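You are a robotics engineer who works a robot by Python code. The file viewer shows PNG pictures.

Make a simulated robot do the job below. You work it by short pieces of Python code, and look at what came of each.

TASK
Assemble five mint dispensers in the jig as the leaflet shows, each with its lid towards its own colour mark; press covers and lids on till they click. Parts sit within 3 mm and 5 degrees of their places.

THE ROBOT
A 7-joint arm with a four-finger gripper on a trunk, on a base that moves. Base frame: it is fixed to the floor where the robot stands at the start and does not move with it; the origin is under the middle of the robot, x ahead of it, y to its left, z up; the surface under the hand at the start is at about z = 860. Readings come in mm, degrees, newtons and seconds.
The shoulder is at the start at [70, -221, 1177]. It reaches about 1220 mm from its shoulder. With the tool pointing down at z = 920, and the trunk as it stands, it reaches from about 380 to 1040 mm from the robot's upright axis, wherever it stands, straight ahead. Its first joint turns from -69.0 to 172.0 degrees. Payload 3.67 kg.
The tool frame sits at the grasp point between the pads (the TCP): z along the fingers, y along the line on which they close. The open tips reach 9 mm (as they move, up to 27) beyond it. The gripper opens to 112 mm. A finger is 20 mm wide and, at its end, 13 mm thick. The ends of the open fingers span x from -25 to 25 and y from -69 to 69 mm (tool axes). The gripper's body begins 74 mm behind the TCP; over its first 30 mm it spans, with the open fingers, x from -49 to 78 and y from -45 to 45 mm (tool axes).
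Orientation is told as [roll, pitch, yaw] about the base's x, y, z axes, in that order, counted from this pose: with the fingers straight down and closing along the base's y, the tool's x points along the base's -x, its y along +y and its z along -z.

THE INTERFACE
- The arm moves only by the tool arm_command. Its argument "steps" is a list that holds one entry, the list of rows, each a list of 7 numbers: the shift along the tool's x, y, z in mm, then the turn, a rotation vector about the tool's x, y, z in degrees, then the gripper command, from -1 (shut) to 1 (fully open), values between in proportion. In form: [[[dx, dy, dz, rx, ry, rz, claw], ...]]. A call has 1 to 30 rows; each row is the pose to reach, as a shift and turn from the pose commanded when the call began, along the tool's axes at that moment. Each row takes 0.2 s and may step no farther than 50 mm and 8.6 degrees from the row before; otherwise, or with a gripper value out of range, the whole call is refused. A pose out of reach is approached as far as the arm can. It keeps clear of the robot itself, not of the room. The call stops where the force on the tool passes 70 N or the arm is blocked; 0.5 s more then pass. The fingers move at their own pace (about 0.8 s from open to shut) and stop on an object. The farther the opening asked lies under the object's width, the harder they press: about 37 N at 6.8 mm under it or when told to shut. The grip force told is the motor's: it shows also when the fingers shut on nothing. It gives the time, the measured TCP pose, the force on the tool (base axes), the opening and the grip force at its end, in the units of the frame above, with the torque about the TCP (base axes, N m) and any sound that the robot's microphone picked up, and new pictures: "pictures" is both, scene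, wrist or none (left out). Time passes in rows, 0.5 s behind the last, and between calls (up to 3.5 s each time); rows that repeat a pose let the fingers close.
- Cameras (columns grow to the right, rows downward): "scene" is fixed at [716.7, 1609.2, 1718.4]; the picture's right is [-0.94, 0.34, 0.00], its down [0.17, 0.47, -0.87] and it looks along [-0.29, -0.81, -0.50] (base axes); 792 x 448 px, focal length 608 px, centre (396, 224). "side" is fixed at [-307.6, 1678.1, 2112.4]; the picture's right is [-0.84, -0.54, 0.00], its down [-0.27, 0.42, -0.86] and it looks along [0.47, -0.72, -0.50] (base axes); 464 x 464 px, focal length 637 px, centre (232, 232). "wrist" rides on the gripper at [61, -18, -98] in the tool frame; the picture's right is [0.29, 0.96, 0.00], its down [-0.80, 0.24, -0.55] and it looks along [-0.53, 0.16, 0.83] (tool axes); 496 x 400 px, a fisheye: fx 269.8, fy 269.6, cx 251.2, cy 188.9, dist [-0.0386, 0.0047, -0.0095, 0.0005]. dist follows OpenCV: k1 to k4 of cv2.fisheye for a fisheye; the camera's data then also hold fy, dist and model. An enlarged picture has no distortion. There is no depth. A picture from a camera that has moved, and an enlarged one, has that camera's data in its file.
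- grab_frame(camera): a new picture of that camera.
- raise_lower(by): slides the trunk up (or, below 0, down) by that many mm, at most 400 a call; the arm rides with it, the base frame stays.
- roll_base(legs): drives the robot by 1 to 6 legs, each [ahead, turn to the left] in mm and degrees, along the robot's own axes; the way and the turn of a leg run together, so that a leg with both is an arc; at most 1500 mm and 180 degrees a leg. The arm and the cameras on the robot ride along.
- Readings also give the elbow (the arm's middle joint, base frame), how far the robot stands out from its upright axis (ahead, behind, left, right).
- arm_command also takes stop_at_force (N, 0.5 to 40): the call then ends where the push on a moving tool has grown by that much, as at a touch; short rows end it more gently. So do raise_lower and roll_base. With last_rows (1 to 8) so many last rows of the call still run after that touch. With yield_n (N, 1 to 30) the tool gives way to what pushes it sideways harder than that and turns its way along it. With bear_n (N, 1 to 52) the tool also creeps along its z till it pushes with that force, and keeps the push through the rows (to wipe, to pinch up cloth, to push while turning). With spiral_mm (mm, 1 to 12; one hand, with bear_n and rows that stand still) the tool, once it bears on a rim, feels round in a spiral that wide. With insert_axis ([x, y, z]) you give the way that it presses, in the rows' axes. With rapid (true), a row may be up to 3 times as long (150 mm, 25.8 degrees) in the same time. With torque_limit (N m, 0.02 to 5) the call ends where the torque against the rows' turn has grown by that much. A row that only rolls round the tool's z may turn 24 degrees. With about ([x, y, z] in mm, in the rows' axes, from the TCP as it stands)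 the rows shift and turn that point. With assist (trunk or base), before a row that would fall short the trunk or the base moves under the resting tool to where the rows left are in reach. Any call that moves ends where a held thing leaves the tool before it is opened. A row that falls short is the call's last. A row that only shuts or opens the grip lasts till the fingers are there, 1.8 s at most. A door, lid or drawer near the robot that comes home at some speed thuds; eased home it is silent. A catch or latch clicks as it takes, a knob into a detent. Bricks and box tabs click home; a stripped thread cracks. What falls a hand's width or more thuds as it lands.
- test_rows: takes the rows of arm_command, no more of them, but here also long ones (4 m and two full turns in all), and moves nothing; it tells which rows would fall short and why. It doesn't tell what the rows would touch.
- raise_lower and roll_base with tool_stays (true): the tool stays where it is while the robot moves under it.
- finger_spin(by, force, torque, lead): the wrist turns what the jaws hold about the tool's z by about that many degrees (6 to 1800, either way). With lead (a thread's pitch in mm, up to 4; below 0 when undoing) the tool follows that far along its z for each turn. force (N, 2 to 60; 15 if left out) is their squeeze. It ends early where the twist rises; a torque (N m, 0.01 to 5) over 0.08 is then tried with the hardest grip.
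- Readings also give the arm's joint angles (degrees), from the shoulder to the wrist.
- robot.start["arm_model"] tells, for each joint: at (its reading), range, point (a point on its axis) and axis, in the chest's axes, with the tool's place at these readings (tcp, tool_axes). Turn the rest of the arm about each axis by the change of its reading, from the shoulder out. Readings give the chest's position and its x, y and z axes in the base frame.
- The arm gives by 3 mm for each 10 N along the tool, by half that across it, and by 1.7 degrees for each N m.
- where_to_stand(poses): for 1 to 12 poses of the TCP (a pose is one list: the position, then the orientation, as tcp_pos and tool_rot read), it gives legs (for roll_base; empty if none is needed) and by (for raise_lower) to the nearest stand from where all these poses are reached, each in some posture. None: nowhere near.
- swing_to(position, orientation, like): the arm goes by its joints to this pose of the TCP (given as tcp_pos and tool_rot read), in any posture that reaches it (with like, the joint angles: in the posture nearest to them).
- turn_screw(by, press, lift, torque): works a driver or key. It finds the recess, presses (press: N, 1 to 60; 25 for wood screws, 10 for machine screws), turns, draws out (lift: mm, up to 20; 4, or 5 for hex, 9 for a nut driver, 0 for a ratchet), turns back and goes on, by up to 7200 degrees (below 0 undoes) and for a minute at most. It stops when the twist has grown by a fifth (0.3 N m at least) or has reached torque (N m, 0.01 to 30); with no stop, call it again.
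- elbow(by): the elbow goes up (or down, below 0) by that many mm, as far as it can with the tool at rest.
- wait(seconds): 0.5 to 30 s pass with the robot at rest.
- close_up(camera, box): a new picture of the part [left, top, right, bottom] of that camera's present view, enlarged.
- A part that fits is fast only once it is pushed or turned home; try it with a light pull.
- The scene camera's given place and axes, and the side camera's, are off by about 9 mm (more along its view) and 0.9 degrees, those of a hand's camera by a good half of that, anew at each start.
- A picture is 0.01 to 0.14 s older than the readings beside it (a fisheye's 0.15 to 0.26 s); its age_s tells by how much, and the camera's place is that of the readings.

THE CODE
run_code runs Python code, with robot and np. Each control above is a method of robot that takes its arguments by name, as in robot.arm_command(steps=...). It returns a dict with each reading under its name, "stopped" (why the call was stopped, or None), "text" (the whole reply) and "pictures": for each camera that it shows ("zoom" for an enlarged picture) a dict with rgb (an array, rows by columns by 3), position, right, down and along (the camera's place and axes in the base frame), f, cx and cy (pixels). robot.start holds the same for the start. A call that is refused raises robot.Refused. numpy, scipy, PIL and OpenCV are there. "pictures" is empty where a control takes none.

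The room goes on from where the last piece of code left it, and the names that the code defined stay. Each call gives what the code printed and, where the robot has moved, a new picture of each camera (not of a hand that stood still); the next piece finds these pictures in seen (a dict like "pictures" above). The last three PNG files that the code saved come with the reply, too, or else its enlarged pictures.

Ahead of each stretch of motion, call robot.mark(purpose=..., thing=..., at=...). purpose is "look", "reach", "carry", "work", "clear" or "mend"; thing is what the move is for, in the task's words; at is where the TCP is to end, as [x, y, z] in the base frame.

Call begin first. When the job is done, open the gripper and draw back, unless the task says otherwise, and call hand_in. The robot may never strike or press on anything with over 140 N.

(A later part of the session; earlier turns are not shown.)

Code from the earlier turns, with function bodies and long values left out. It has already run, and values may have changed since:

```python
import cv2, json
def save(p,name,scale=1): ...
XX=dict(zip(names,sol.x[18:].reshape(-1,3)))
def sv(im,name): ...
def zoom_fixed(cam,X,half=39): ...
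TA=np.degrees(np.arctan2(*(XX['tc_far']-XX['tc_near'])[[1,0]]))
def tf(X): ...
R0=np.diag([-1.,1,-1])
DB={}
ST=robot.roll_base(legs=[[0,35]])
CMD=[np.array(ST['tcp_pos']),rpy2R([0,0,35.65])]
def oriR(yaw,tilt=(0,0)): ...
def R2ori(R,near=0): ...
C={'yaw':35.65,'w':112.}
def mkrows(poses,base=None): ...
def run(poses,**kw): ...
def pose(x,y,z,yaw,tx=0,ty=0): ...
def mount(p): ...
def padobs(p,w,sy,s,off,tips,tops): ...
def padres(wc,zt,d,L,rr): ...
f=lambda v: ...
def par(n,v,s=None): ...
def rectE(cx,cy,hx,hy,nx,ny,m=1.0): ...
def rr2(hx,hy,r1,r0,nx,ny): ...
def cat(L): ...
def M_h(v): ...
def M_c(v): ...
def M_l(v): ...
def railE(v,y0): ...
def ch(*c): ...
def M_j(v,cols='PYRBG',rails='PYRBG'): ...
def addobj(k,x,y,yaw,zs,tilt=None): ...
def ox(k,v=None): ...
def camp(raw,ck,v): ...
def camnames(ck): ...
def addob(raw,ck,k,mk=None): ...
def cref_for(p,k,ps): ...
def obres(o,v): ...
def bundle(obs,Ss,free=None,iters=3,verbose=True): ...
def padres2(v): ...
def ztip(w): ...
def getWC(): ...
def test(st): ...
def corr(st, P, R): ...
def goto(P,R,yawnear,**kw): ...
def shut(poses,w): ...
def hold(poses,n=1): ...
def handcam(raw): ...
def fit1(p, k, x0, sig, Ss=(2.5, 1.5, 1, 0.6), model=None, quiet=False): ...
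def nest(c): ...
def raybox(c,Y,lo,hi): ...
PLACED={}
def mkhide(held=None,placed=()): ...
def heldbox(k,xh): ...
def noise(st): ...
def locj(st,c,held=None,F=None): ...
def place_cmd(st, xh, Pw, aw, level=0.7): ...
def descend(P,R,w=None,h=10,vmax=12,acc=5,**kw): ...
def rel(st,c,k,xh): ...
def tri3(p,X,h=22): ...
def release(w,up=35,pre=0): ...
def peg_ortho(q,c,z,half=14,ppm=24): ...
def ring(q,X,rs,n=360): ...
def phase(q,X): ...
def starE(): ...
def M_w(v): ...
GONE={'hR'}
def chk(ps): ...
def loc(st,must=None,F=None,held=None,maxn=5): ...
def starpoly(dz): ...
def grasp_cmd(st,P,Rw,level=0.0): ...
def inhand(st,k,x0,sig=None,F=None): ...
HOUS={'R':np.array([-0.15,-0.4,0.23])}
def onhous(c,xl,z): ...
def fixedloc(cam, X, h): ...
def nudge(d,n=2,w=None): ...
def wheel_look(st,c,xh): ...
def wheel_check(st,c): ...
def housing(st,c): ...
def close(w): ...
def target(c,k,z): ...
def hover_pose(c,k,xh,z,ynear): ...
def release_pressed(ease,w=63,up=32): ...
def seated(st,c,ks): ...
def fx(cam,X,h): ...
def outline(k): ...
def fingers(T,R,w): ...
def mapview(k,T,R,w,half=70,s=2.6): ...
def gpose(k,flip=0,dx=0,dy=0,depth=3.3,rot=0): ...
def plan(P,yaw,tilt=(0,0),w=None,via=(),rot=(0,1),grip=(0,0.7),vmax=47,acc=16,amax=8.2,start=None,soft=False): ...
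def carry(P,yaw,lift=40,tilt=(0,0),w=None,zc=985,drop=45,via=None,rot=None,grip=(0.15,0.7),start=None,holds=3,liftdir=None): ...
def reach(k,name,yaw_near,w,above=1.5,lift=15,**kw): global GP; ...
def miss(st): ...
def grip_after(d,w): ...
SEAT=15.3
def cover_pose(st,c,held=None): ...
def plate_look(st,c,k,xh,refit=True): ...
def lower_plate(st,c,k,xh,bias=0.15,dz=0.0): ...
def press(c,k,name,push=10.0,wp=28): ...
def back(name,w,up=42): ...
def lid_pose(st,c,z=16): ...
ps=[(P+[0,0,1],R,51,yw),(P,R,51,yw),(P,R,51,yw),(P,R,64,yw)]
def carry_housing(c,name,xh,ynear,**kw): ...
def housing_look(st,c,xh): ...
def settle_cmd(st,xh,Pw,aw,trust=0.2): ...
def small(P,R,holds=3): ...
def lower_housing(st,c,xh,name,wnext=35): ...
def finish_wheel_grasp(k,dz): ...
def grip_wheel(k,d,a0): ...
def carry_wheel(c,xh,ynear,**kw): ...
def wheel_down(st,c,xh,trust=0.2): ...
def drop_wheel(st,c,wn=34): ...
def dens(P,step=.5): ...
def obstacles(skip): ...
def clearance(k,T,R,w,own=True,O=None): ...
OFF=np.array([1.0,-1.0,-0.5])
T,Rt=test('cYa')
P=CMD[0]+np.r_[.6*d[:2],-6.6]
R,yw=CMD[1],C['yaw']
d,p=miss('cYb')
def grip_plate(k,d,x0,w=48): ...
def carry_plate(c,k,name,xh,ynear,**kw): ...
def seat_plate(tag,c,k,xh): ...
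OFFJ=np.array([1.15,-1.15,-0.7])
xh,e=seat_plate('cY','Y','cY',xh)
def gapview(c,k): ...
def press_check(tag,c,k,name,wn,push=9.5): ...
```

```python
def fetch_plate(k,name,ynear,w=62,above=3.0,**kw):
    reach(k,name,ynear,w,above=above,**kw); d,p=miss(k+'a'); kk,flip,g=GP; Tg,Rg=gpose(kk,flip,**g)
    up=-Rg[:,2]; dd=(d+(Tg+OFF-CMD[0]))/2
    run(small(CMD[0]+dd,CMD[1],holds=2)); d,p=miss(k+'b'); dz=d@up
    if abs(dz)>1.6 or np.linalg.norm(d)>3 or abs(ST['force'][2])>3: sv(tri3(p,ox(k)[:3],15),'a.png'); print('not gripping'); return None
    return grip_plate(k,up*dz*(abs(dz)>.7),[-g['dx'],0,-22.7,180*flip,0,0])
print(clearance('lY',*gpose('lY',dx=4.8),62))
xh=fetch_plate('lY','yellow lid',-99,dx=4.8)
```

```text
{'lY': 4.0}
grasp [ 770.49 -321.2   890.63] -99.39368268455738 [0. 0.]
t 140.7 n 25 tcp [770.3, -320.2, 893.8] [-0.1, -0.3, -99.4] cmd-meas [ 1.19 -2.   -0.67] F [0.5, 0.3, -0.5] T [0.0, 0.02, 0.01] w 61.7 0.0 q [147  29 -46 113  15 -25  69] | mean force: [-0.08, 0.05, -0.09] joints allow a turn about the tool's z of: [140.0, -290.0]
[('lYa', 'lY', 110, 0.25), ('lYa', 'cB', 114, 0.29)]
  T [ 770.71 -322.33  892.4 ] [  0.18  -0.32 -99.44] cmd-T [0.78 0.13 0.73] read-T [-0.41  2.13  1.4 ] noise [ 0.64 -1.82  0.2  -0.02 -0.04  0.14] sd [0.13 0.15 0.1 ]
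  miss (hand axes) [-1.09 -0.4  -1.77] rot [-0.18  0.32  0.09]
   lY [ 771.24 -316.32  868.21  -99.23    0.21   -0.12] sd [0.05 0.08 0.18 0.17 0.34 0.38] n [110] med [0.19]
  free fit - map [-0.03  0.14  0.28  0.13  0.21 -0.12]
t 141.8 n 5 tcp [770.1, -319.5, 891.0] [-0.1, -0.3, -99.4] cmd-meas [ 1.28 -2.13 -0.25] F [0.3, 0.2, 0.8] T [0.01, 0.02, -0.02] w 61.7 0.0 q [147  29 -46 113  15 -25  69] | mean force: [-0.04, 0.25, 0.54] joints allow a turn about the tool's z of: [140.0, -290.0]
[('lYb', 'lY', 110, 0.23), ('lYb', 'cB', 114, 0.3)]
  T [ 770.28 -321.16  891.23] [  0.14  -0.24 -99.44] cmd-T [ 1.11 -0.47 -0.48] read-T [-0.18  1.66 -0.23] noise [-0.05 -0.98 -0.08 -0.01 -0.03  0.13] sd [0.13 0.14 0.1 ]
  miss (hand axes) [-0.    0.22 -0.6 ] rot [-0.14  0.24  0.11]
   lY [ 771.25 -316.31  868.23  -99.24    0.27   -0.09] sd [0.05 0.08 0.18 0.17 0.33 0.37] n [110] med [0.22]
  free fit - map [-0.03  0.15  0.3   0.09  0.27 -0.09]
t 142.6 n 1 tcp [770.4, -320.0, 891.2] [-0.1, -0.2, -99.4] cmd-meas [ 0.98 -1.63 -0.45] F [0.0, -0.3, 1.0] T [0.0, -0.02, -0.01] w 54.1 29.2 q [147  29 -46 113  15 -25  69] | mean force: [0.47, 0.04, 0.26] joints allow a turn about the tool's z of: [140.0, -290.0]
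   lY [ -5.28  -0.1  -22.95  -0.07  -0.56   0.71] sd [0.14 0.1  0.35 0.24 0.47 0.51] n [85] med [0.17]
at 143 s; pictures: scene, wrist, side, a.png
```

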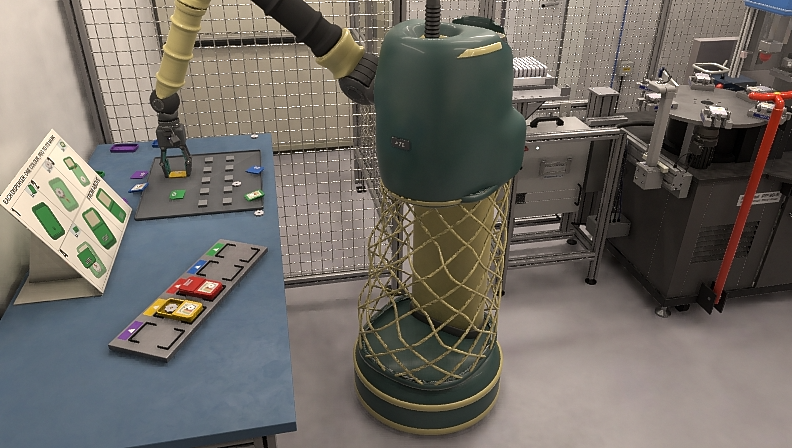

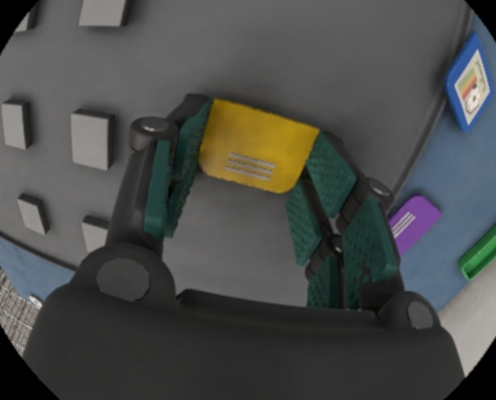

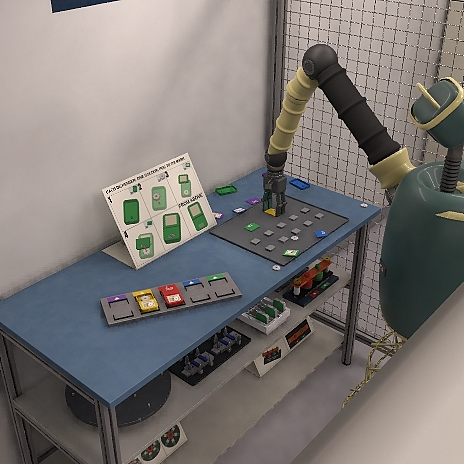

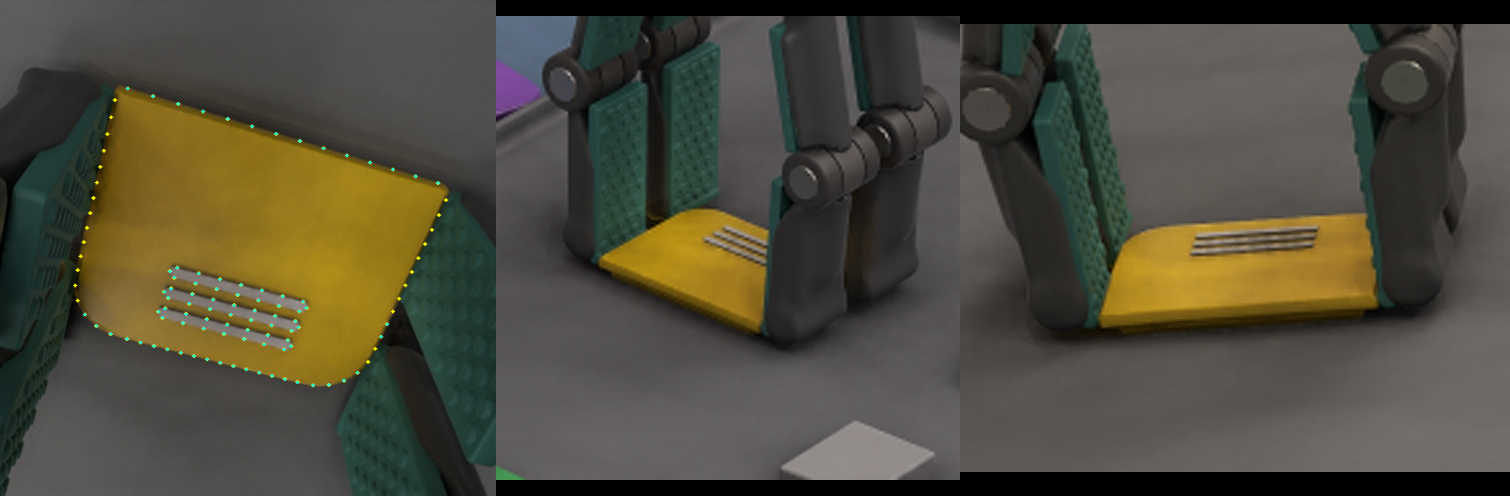

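```python
carry_plate('Y','lY','yellow lid',xh,-36)
xh,e=seat_plate('lY','Y','lY',xh)
```

```text
t 147.9 n 26 tcp [823.6, 429.2, 919.0] [-0.3, 0.1, -36.4] cmd-meas [ 1.56 -2.05 -0.3 ] F [0.0, 0.7, 0.6] T [0.02, -0.01, -0.03] w 54.1 29.1 q [122 -10  -4  71  11 -51  72] | mean force: [-0.25, -0.32, -0.11] joints allow a turn about the tool's z of: [110.0, -280.0]
   lY [ -5.23  -0.11 -23.28  -0.16  -0.64   0.57] sd [0.15 0.08 0.29 0.25 0.36 0.4 ] n [53] med [0.24]
[('lY1', 'j', 147, 0.24), ('lY1', 'j', 72, 0.15)]
  T [823.82 428.31 918.74] [ -0.23   0.02 -36.58] cmd-T [ 1.34 -1.17 -0.04] read-T [-0.22  0.89  0.26] noise [-0.33 -0.3  -1.37 -0.07  0.04 -0.02]
  in nest frame [22.7  -0.46 21.44 -0.79  0.73 -0.12]
   cY [784.34 457.76 889.67 143.3   -0.    -0.  ] sd [0.03 0.03 0.13 0.11 0.19 0.19] n [52] med [0.03]
  housing by cover [-0.16 -0.17 -0.17]
  part - seat [-0.23 -0.22  6.14] yaw 0.04738676294874722
  shift [ 0.44 -0.06 -6.14]
t 149.4 n 7 tcp [825.0, 429.0, 915.3] [-0.3, 0.1, -36.4] cmd-meas [ 0.59 -1.91 -2.75] F [0.7, 0.2, 2.0] T [0.02, 0.02, 0.06] w 54.1 29.3 q [121 -10  -4  71  11 -51  72] | mean force: [0.42, 0.44, 2.94] joints allow a turn about the tool's z of: [110.0, -280.0]
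   lY [ -5.16  -0.12 -23.37   0.08  -0.29   0.6 ] sd [0.14 0.08 0.28 0.23 0.35 0.32] n [74] med [0.26]
[('lY3', 'j', 132, 0.23), ('lY3', 'j', 59, 0.26)]
  T [823.66 427.94 913.9 ] [ -0.22   0.05 -36.64] cmd-T [ 1.93 -0.85 -1.35] read-T [1.34 1.06 1.4 ] noise [ 0.66 -1.35 -0.58 -0.06 -0.04  0.  ]
  in nest frame [22.79 -0.85 16.61 -0.78  0.76 -0.18]
   cY [784.42 457.3  889.63 142.54  -0.02   0.01] sd [0.03 0.03 0.13 0.11 0.19 0.19] n [52] med [0.04]
  housing by cover [ 0.18 -0.77 -0.92]
  part - seat [-0.49  0.3   1.31] yaw 0.7426140850377578
  in nest frame [22.79 -0.85 16.61 -0.78  0.76 -0.18]
at 149 s; pictures: scene, wrist, side, b.png, a.png
```

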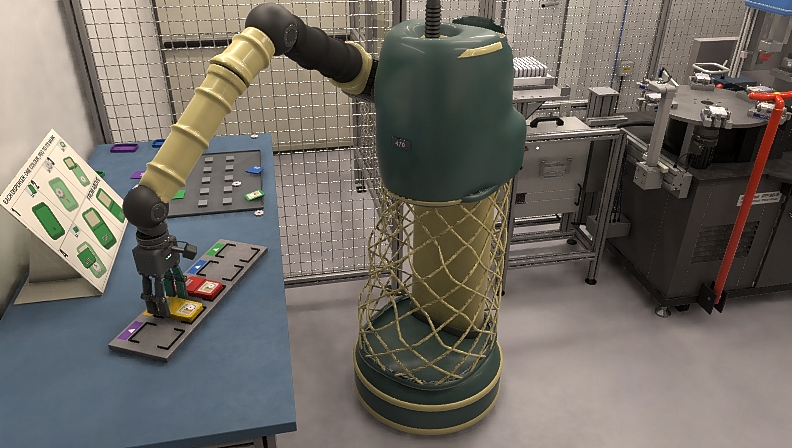

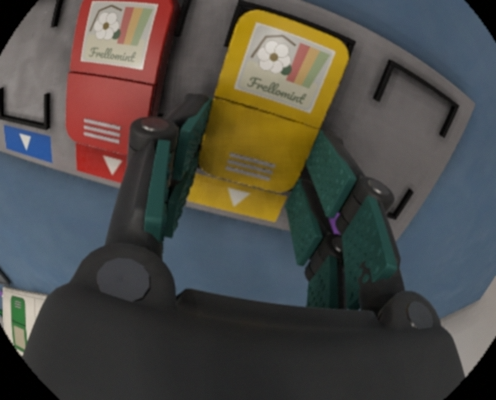

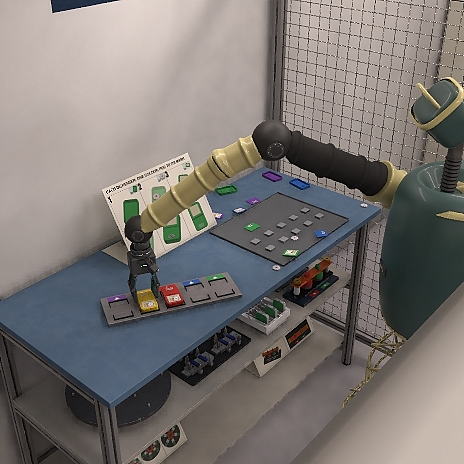

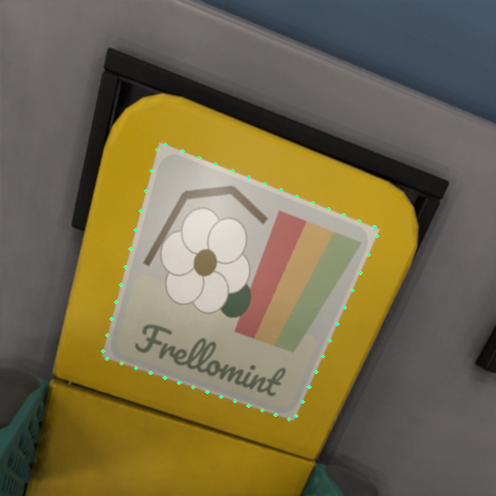

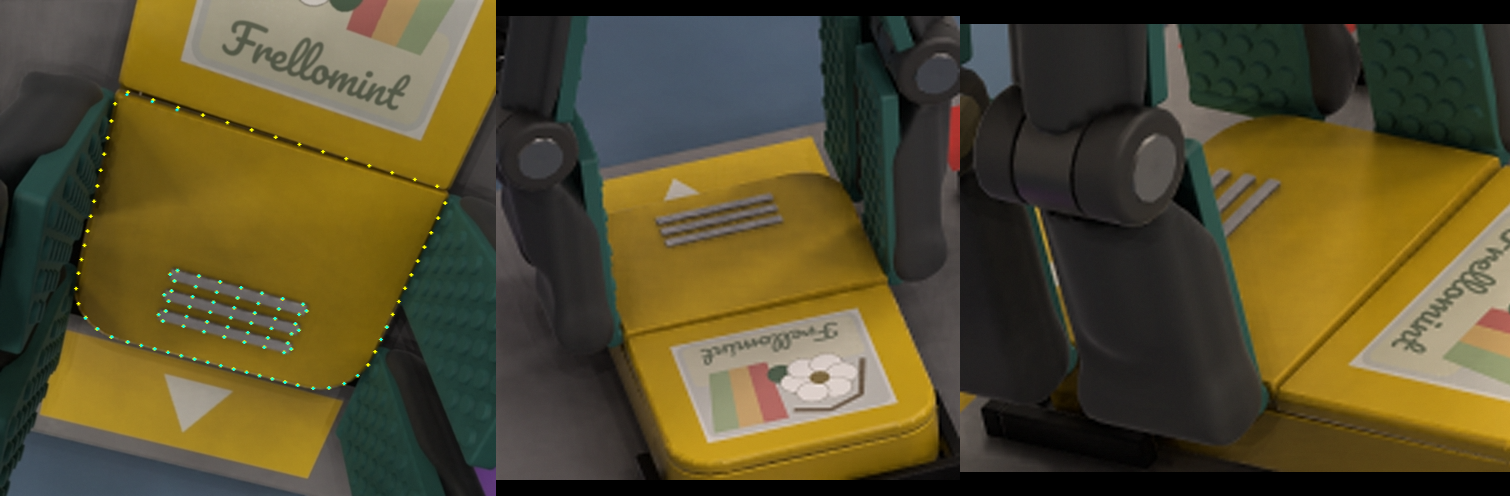

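```python
HOUS['Y']=np.array([0.0,-0.5,-0.4])
print(press_check('lY','Y','lY','yellow lid',66,push=10))
```

```text
t 153.1 n 14 tcp [821.6, 428.8, 918.2] [0.0, 0.1, -36.6] cmd-meas [  2.57  -1.53 -11.61] F [-1.4, -1.2, 22.3] T [0.01, 0.12, 0.03] w 28.3 0.5 q [122 -10  -4  71  11 -51  72] | mean force: [-0.84, -1.25, 21.39] joints allow a turn about the tool's z of: [110.0, -280.0] heard: snap
[('lY4', 'j', 156, 0.26), ('lY4', 'j', 79, 0.3)]
  T [822.49 428.54 918.18] [  0.07   0.13 -36.61] cmd-T [  1.68  -1.28 -11.59] read-T [-0.89  0.26  0.02] noise [-0.8  -0.26  0.9  -0.06  0.    0.08]
  tcp above jig 43.839009059653904
t 154.4 n 6 tcp [823.5, 429.4, 949.3] [0.0, 0.2, -36.6] cmd-meas [ 0.67 -2.13 -0.71] F [1.0, 0.0, 0.1] T [0.03, 0.0, -0.01] w 66.5 0.1 q [124 -10  -4  72  11 -53  72] | joints allow a turn about the tool's z of: [100.0, -280.0]
[('lY5', 'j', 192, 0.21), ('lY5', 'j', 88, 0.14)]
  T [823.26 427.93 947.91] [  0.06   0.11 -36.53] cmd-T [ 0.91 -0.66  0.68] read-T [0.24 1.47 1.39] noise [ 0.33 -1.32 -1.89 -0.05  0.02 -0.01]
   cY [784.72 458.16 889.77 142.68  -0.01  -0.02] sd [0.03 0.03 0.15 0.11 0.19 0.2 ] n [52] med [0.05]
  housing by cover [-0.09  0.16 -0.78]
True
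at 154 s; pictures: scene, wrist, side, a.png
```

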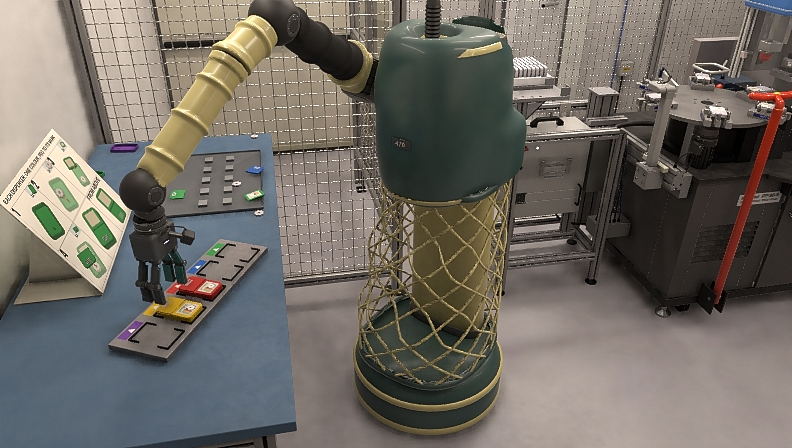

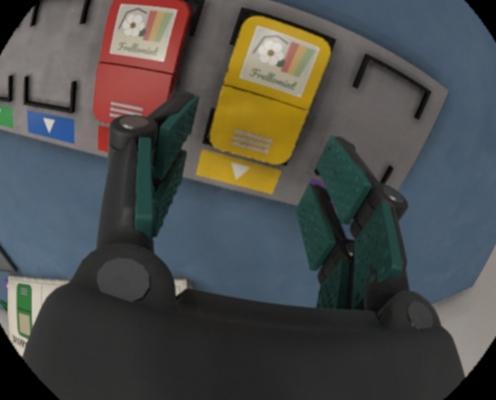

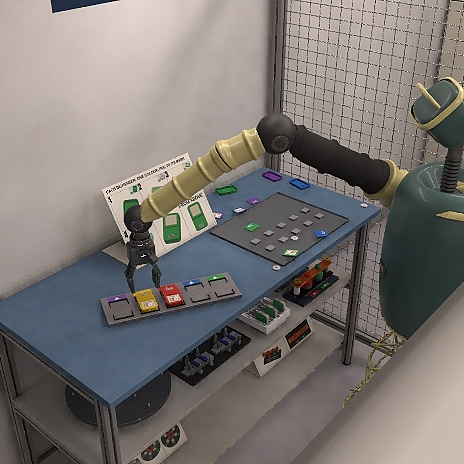

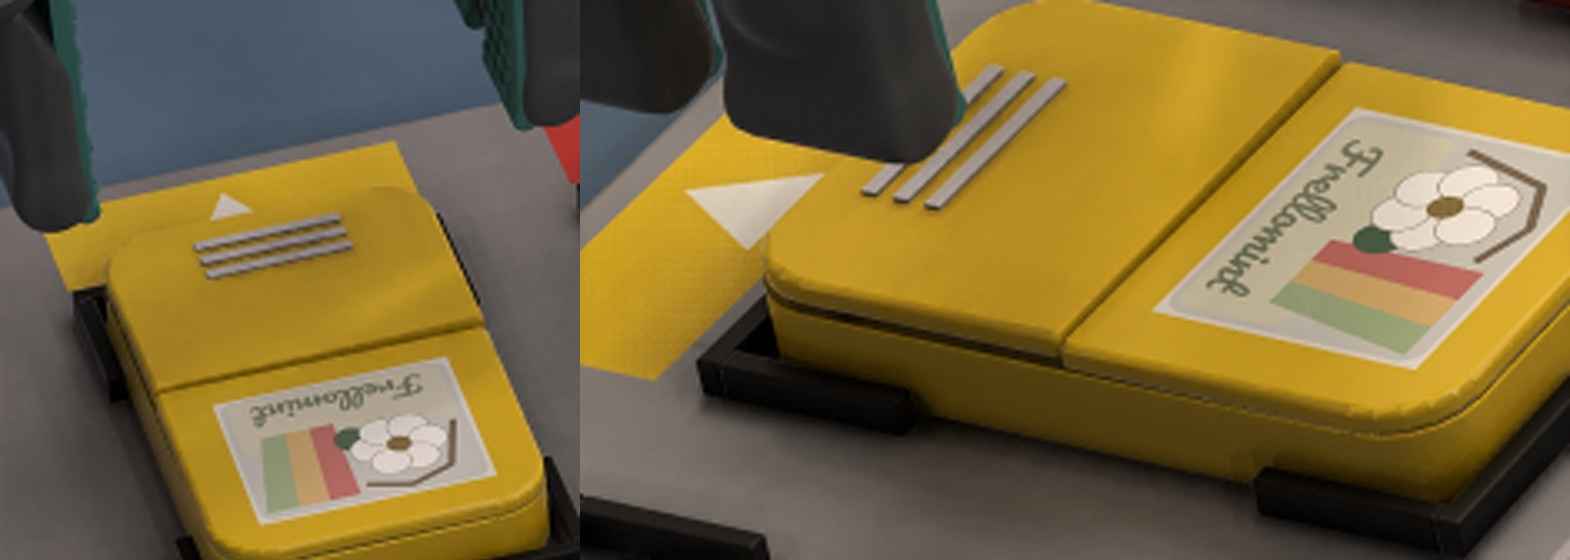

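```python
def handpts(w):
    P=[(x,s*(w/2+13),z) for x in(-25,25) for s in(1,-1) for z in(27,0)]+[(x,s*(w/2+17),-28) for x in(-27,27) for s in(1,-1)]
    P+=[(x,y,z) for x in(-33,33) for y in(-45,45) for z in(-74,-105,-135)]+[(-49,y,z) for y in(-22,22) for z in(-80,-115)]
    P+=[(72+a,-21+b,-112+c) for a in(-20,22) for b in(-20,20) for c in(-20,22)]
    P+=[(r*np.cos(a),r*np.sin(a),z) for r,z in((40,-150),(50,-195),(52,-221),(45,-250)) for a in np.linspace(0,6.28,12,endpoint=False)]
    return np.array(P,float)
O2=XX['tc_far']+[2.3,-3,0]
LB=tf(np.array([906.67,-115.99,864.03])); LT=tf(np.array([1056.77,-137.91,1125.92])); LL=tf(np.array([967.13,297.53,862.36]))
def room(P,R,w):
    X=P+handpts(w)@R.T; Y=tf(X-[2.3,-3,0])
    n=np.array([-(LT[2]-LB[2]),LT[0]-LB[0]]); n/=np.linalg.norm(n)
    d1=(Y[:,[0,2]]-LB[[0,2]])@n; d2=np.maximum(LB[1]-Y[:,1],Y[:,1]-LL[1]); d3=Y[:,2]-LT[2]
    D=np.c_[d1,d2,d3]; dl=np.where((D<0).all(1),D.max(1),np.linalg.norm(np.maximum(D,0),axis=1))
    return np.array([dl.min(),(26-Y[:,0]).min(),(Y[:,1]+58).min()])
def chk(ps,need=(12,8,12)):
    r=np.array([room(p[0]-OFF,p[1],p[2]) for p in ps]).min(0); print('  room: leaflet, wall, fence',r,'rows',len(ps))
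    if (r<need).any(): raise RuntimeError('too close')
    t=robot.test_rows(steps=[mkrows(ps)])['text']
    if t!='every row is in reach': raise RuntimeError(t)
    return ps
T,R=gpose('hG',0,dx=-9,dy=1,depth=5); print(room(T,R,61),clearance('hG',T,R,61))
for flip in(0,1):
    for dx in(0,-5,5): print('cP',flip,dx,room(*gpose('cP',flip,dx=dx),61))
print('hP',[room(*gpose('hP',f,depth=5),62) for f in(0,1)],'hB',[room(*gpose('hB',f,depth=5),62) for f in(0,1)])
ps=carry(T+[0,0,3]+OFF,59.4,lift=15,w=61,via=[[770,40,985],[860,-340,975]]); chk(ps)
```

```text
Traceback (most recent call last):
  File "code81", line 9, in <module>
    LB=tf(np.array([906.67,-115.99,864.03])); LT=tf(np.array([1056.77,-137.91,1125.92])); LL=tf(np.array([967.13,297.53,862.36]))
  File "code10", line 4, in tf
    def tf(X): X=np.asarray(X)-O; return np.stack([X@ex,X@ey,X[...,2]+O[2]],-1)
                 ~~~~~~~~~~~~~^~
ValueError: setting an array element with a sequence. The requested array has an inhomogeneous shape after 2 dimensions. The detected shape was (25, 2) + inhomogeneous part.
at 154 s; pictures: none, as the robot has not moved
```

```python
TO=XX['tc_far'].copy(); TEX=np.array([np.cos(np.radians(TA)),np.sin(np.radians(TA)),0]); TEY=np.array([-TEX[1],TEX[0],0])
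def tf(X): X=np.asarray(X)-TO; return np.stack([X@TEX,X@TEY,X[...,2]+TO[2]],-1)
LB=tf(np.array([906.67,-115.99,864.03])); LT=tf(np.array([1056.77,-137.91,1125.92])); LL=tf(np.array([967.13,297.53,862.36]))
def room(P,R,w):
    X=P+handpts(w)@R.T; Y=tf(X-[2.3,-3,0])
    n=np.array([-(LT[2]-LB[2]),LT[0]-LB[0]]); n/=np.linalg.norm(n)
    d1=(Y[:,[0,2]]-LB[[0,2]])@n; d2=np.maximum(LB[1]-Y[:,1],Y[:,1]-LL[1]); d3=Y[:,2]-LT[2]
    D=np.c_[d1,d2,d3]; dl=np.where((D<0).all(1),D.max(1),np.linalg.norm(np.maximum(D,0),axis=1))
    return np.array([dl.min(),(26-Y[:,0]).min(),(Y[:,1]+58).min()])
def chk(ps,need=(12,8,12)):
    r=np.array([room(p[0]-OFF,p[1],p[2]) for p in ps]).min(0); print('  room: leaflet, wall, fence',r,'rows',len(ps))
    if (r<need).any(): raise RuntimeError('too close')
    t=robot.test_rows(steps=[mkrows(ps[:30])])['text']
    if t!='every row is in reach': raise RuntimeError(t)
    return ps
T,R=gpose('hG',0,dx=-9,dy=1,depth=5); print(room(T,R,61),clearance('hG',T,R,61))
for flip in(0,1):
    for dx in(0,-5,5): print('cP',flip,dx,room(*gpose('cP',flip,dx=dx),61))
print('hP',[room(*gpose('hP',f,depth=5),62) for f in(0,1)],'hB',[room(*gpose('hB',f,depth=5),62) for f in(0,1)])
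ps=carry(T+[0,0,3]+OFF,59.4,lift=15,w=61,via=[[780,40,985],[860,-330,975]]); _=chk(ps)
```

```text
[196.93  16.05 255.21] {'hG': 2.5}
cP 0 0 [  0.19 106.81 474.11]
cP 0 -5 [  4.79 104.84 469.51]
cP 0 5 [ -4.41 108.78 478.71]
cP 1 0 [  0.19 127.17 506.4 ]
cP 1 -5 [ -4.41 129.14 511.  ]
cP 1 5 [  4.79 125.2  501.81]
hP [array([429.45,  78.39,  75.74]), array([429.45,  31.  ,  75.74])] hB [array([452.77, 167.92,  56.63]), array([452.77, 215.85,  56.63])]
  room: leaflet, wall, fence [ 99.    16.05 255.21] rows 29
at 154 s; pictures: scene, wrist, side
```

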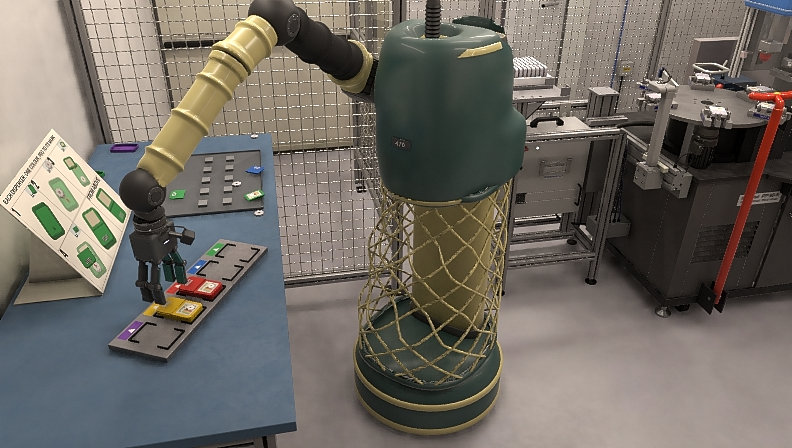

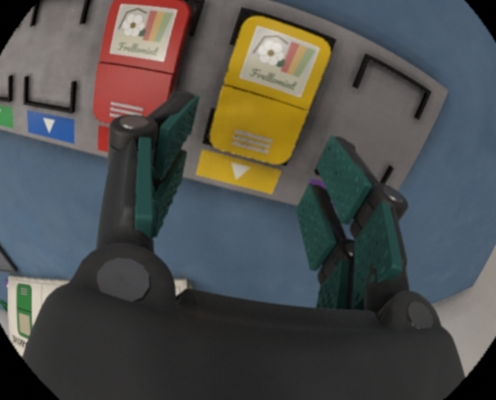

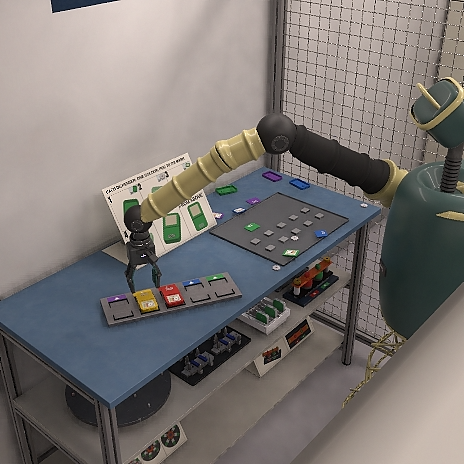

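```python
GP=('hG',0,dict(dx=-9,dy=1,depth=5,rot=0)); Tg,Rg=gpose('hG',0,**GP[2])
ps=chk(carry(Tg+[0,0,28]-22*TEX+OFF,59.4,lift=15,w=61,drop=20,via=[[780,40,985],[850,-330,975]],holds=1))
robot.mark(purpose='reach',thing='green housing',at=list(map(float,Tg))); run(ps)
print(ST['chest position'],ST['chest axes'][2])
obs=loc('hG0','hG'); Tg,Rg=gpose('hG',0,**GP[2]); print(ox('hG'))
a=zoom_fixed('side',Tg+[0,0,100],45); save(a,'a.png',2)
```

```text
room: leaflet, wall, fence [101.3   38.05 255.21] rows 26
t 160.8 n 26 tcp [1009.4, -386.4, 918.9] [0.0, 0.0, 59.2] cmd-meas [ 2.95 -1.45 -0.52] F [-0.6, 0.0, -0.4] T [0.02, 0.01, 0.01] w 61.1 0.0 q [146  53 -21  73 -32 -54 -56] | joints allow a turn about the tool's z of: [280.0, -130.0]
[13.0, -15.6, 1180.3] [0.0101, -0.0136, 0.9999]
[('hG0', 'hG', 64, 0.28), ('hG0', 'lP', 110, 0.63), ('hG0', 'lG', 46, 0.84)]
  T [1010.81 -387.23  920.48] [-0.19  0.32 58.95] cmd-T [ 1.54 -0.62 -2.11] read-T [-1.41  0.83 -1.58] noise [-0.82  0.06  2.18 -0.37 -0.15 -0.23] sd [0.13 0.1  0.1 ]
[1038.51 -382.77  870.18   59.25    0.      0.  ]
at 161 s; pictures: scene, wrist, side, a.png
```

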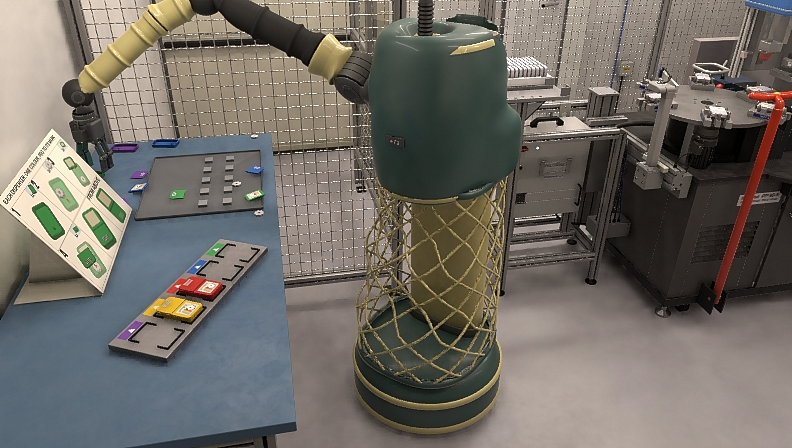

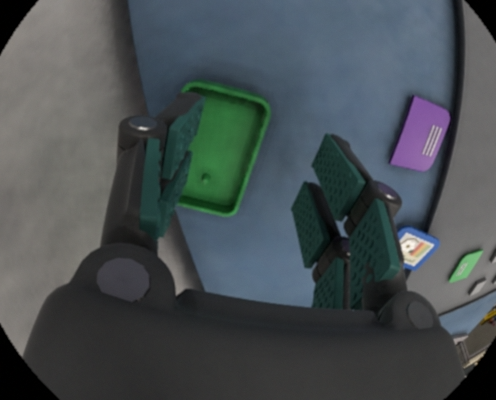

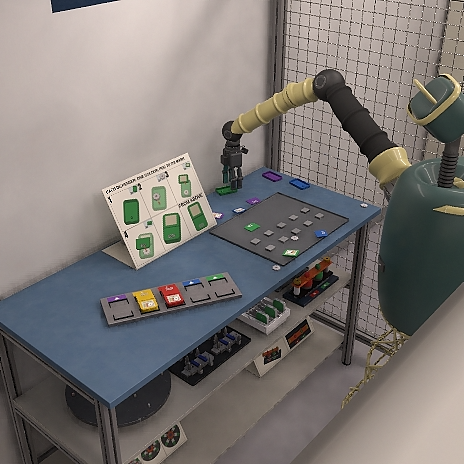

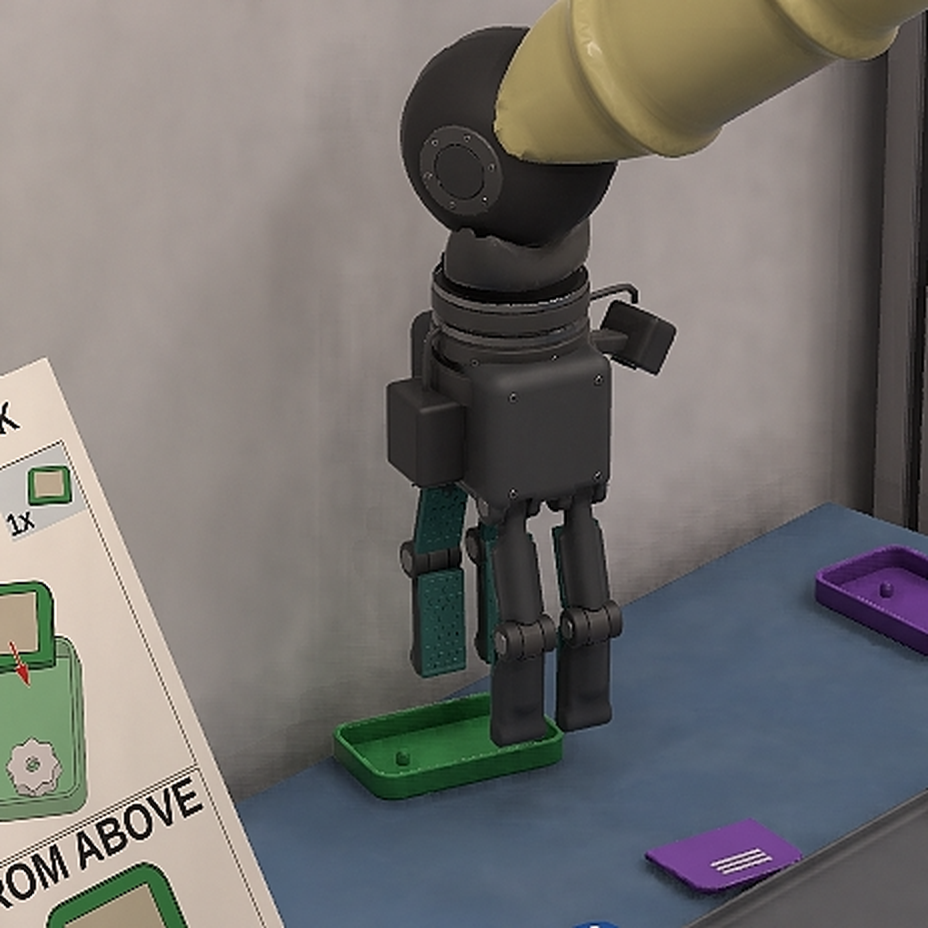

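```python
d,p=miss('hG1'); Tg,Rg=gpose('hG',0,**GP[2]); print(d,Tg,R2ori(Rg,59),CMD[0]-test('hG1')[0]); print(room(Tg,Rg,61))
sv(p['rgb'],'a.png'); sv(DB['hG1']['F']['rgb'],'b.png')
```

```text
[('hG1', 'hG', 64, 0.18), ('hG1', 'lP', 110, 0.64), ('hG1', 'lG', 48, 0.84)]
  T [1010.79 -387.27  920.37] [-0.17  0.27 58.93] cmd-T [ 1.56 -0.58 -1.99] read-T [-1.39  0.87 -1.47] noise [-0.88 -0.07  2.   -0.31 -0.16 -0.26] sd [0.12 0.1  0.09]
  miss (hand axes) [  9.04 -20.5  -29.49] rot [ 0.17 -0.27  0.25]
   hG [1038.45 -382.84  870.32   59.1    -0.27   -0.25] sd [0.06 0.08 0.35 0.11 0.37 0.5 ] n [64] med [0.05]
  free fit - map [-0.04 -0.05  0.15 -0.08 -0.27 -0.25]
[ 22.23  -2.74 -29.49] [1033.02 -390.01  890.88] (np.float64(59.1848377099397), array([0., 0.])) [ 1.56 -0.58 -1.99]
[196.98  16.12 255.15]
at 161 s; pictures: a.png, b.png
```

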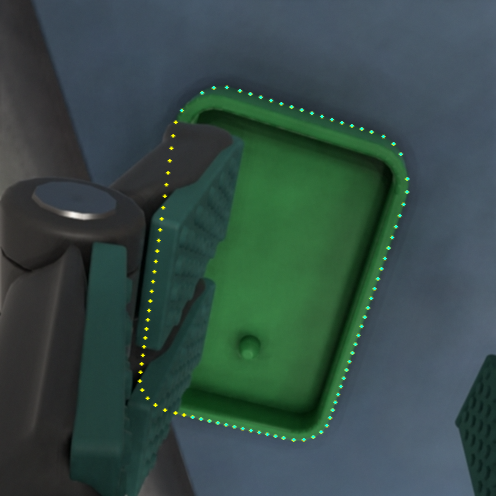

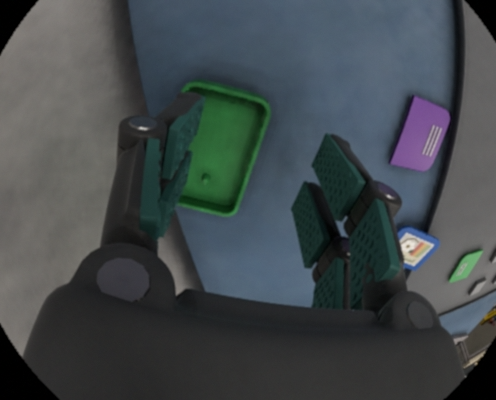

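```python
off=np.array([1.3,-0.8,-1.2]); Pe=Tg+off+[0,0,1.5]
ps=hold(plan(Pe,59.4,(0,0),62,via=[Pe+[-8,1,24],Pe+[0,0,16],Pe+[0,0,8]],vmax=9,acc=4,soft=True),2)
chk(ps); robot.mark(purpose='reach',thing='green housing',at=list(map(float,Tg)))
run(ps,stop_at_force=8); d,p=miss('hGa'); sv(tri3(p,ox('hG')[:3],20),'a.png')
```

```text
room: leaflet, wall, fence [196.75  15.41 255.22] rows 9
t 164.1 n 9 tcp [1034.2, -389.9, 891.0] [0.0, -0.1, 59.2] cmd-meas [ 0.12 -0.91  0.18] F [0.0, 0.4, 0.0] T [-0.02, -0.02, 0.0] w 61.1 0.0 q [140  55 -17  69 -32 -54 -57] | mean force: [0.09, 0.1, 0.04] joints allow a turn about the tool's z of: [270.0, -120.0]
[('hGa', 'hG', 92, 0.23), ('hGa', 'lP', 99, 0.47), ('hGa', 'cB', 93, 0.52)]
  T [1032.95 -390.84  890.57] [ 0.26 -0.16 59.12] cmd-T [1.37 0.03 0.6 ] read-T [1.25 0.94 0.43] noise [-0.27 -2.38 -0.78  0.16 -0.01 -0.01] sd [0.11 0.07 0.09]
  miss (hand axes) [0.77 0.36 0.3 ] rot [-0.26  0.16  0.09]
   hG [1038.49 -382.65  870.01   59.27   -0.08   -0.25] sd [0.05 0.06 0.17 0.1  0.3  0.3 ] n [92] med [0.07]
  free fit - map [-0.    0.13 -0.17  0.06 -0.08 -0.25]
at 164 s; pictures: scene, wrist, side, a.png
```

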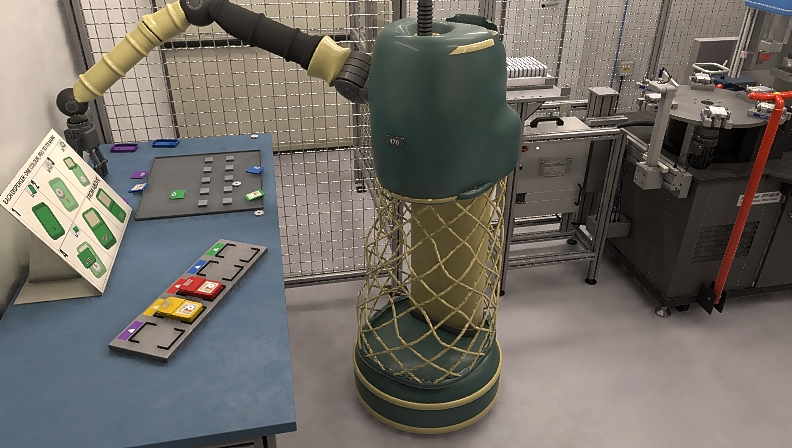

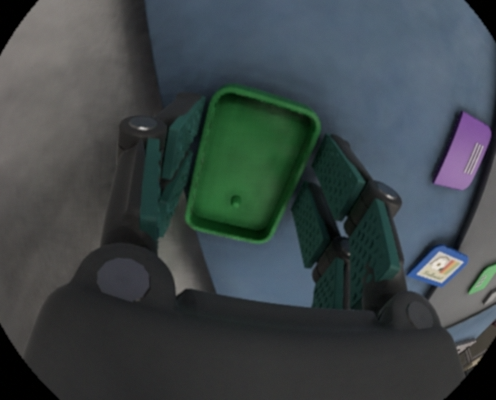

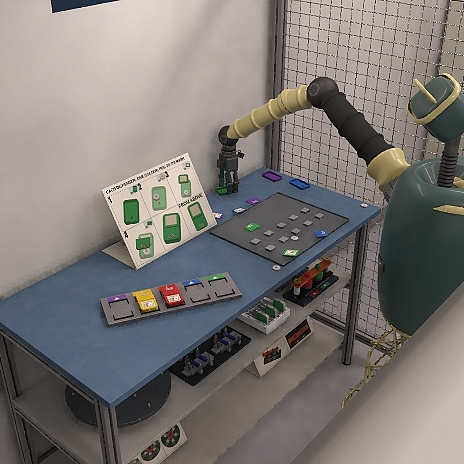

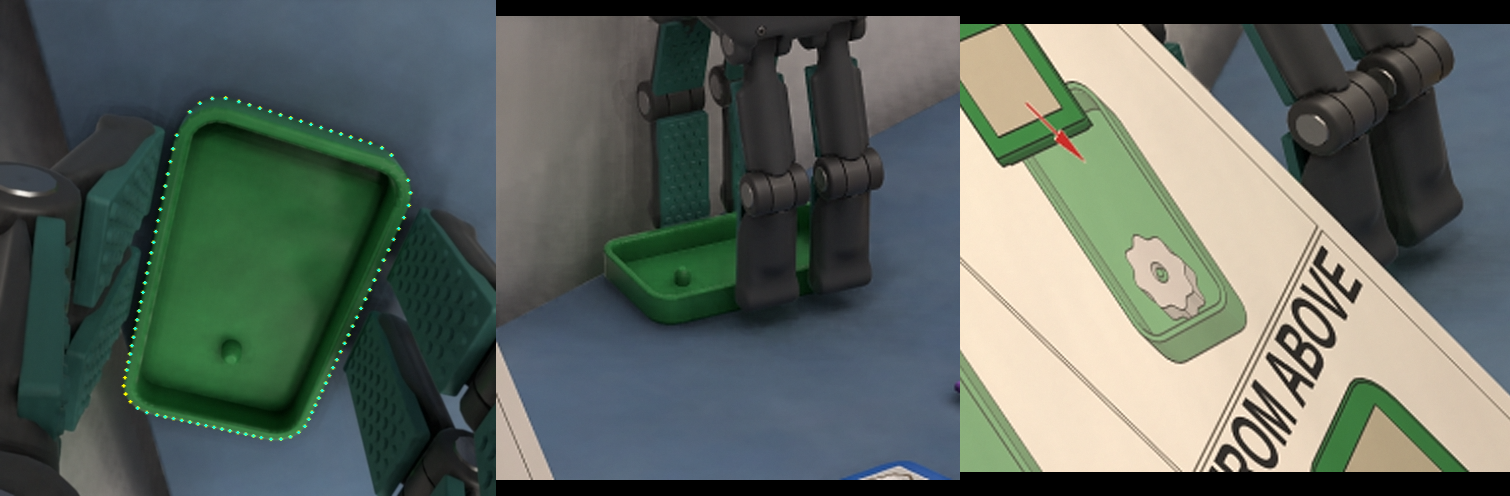

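```python
run(close(49)); GONE.add('hG')
xh,im,p=inhand('hGb','hG',[9,-0.3,-20.5,0,0,0]); print(xh); sv(im,'a.png')
Pn,an=nest('G'); print(Pn,an)
yw=an-xh[3]; P=Pn+[0,0,12.1+8]-pose(0,0,0,yw)[1]@xh[:3]+OFF
for via in ([[850,-330,975],[760,0,985]],[[880,-300,965],[770,-20,985]],[[860,-280,960],[740,20,975]]):
    ps=carry(P,yw,via=via,liftdir=np.r_[-0.35*np.array(TEX)[:2],1.0]); 
    r=np.array([room(p_[0]-OFF,p_[1],p_[2]) for p_ in ps]); print(len(ps),r.min(0))
print(np.array([np.r_[p_[0],p_[3]] for p_ in ps]).round(1))
```

```text
t 165.0 n 1 tcp [1033.9, -389.6, 891.5] [0.1, -0.2, 59.6] cmd-meas [ 0.42 -1.21 -0.32] F [-0.3, 0.1, 0.1] T [0.0, 0.0, -0.01] w 54.3 22.4 q [140  55 -17  68 -32 -54 -57] | mean force: [0.03, 0.23, 0.13] joints allow a turn about the tool's z of: [270.0, -120.0]
   hG [  9.51   0.03 -21.75  -0.42  -0.58   0.03] sd [0.05 0.09 0.29 0.12 0.3  0.34] n [51] med [0.06]
[  9.51   0.03 -21.75  -0.42  -0.58   0.03]
[651.42 242.64 874.34] -36.534314584937036
26 [121.56  19.81 255.4 ]
26 [ 98.35  19.71 255.4 ]
26 [102.51  19.7  255.4 ]
[[1030.6 -390.3  902.1   59.4]
 [1021.9 -388.9  926.5   57.8]
 [ 990.5 -369.3  940.6   52.7]
 [ 953.5 -344.3  947.5   47. ]
 [ 917.5 -317.5  952.4   41.3]
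 [ 886.4 -285.1  956.5   35.6]
 [ 859.9 -248.8  959.9   30. ]
 [ 836.9 -210.   962.8   24.3]
 [ 816.9 -169.6  965.4   18.6]
 [ 799.2 -128.1  967.6   12.9]
 [ 782.4  -86.2  969.5    7.2]
 [ 765.6  -44.4  971.2    1.6]
 [ 748.6   -2.6  972.5   -4.1]
 [ 731.5   39.2  973.4   -9.8]
 [ 714.3   81.   973.9  -15.5]
 [ 696.9  122.7  973.9  -21.2]
 [ 679.5  164.3  973.2  -26.9]
 [ 662.1  205.9  970.6  -32.5]
 [ 646.8  242.2  962.7  -36.1]
 [ 644.7  247.2  938.3  -36.1]
 [ 644.7  247.2  923.9  -36.1]
 [ 644.7  247.2  917.6  -36.1]
 [ 644.7  247.2  915.7  -36.1]
 [ 644.7  247.2  915.7  -36.1]
 [ 644.7  247.2  915.7  -36.1]
 [ 644.7  247.2  915.7  -36.1]]
at 165 s; pictures: scene, wrist, side, a.png
```

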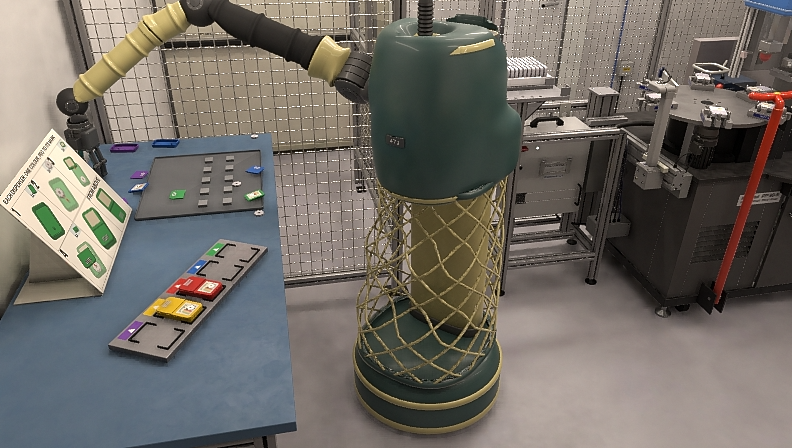

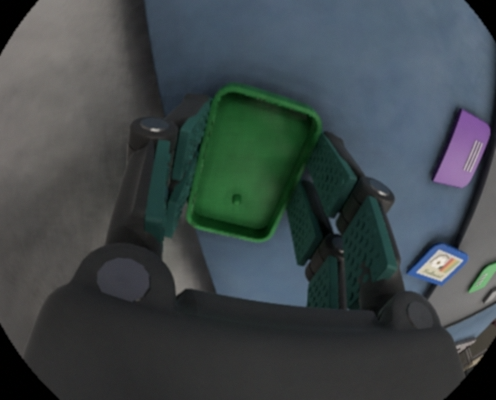

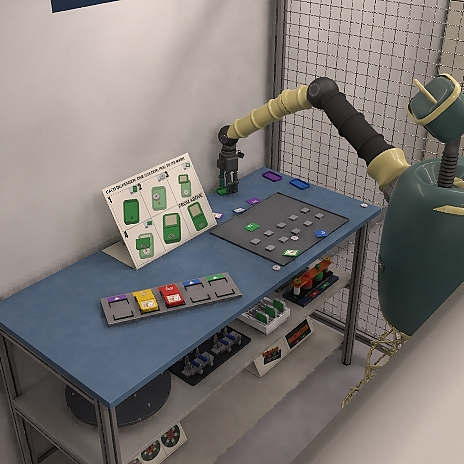

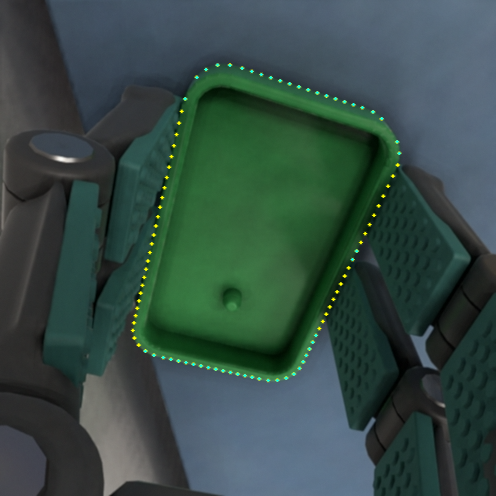

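```python
carry_housing('G','green housing',xh,-36.5,via=[[880,-300,965],[765,-20,980]],liftdir=np.r_[-0.4*np.array(TEX)[:2],1.0])
xh,e=housing_look('nG1','G',xh)
```

```text
room: leaflet, wall, fence [ 99.01  20.17 255.4 ] rows 26
t 171.1 n 26 tcp [643.6, 249.1, 917.0] [0.2, 0.0, -36.1] cmd-meas [ 1.12 -1.87 -1.31] F [-0.3, 0.6, -1.1] T [0.03, -0.01, -0.04] w 54.0 21.7 q [141 -12  -2 115  23 -27  57] | mean force: [-0.03, 0.06, -0.35] joints allow a turn about the tool's z of: [20.0, -300.0]
   hG [  9.47  -0.1  -21.83  -0.32  -0.37  -0.04] sd [0.05 0.09 0.26 0.12 0.42 0.31] n [38] med [0.08]
[('nG1', 'j', 130, 0.36), ('nG1', 'j', 77, 0.24)]
  T [642.88 249.83 916.73] [  0.18  -0.21 -36.13] cmd-T [ 1.84 -2.6  -1.03] read-T [ 0.72 -0.73  0.27] noise [-1.37  0.52  0.25 -0.06 -0.01  0.03]
  in nest frame [-1.58  0.73 20.59 -0.19 -0.26  0.09]
at 171 s; pictures: scene, wrist, side, a.png
```

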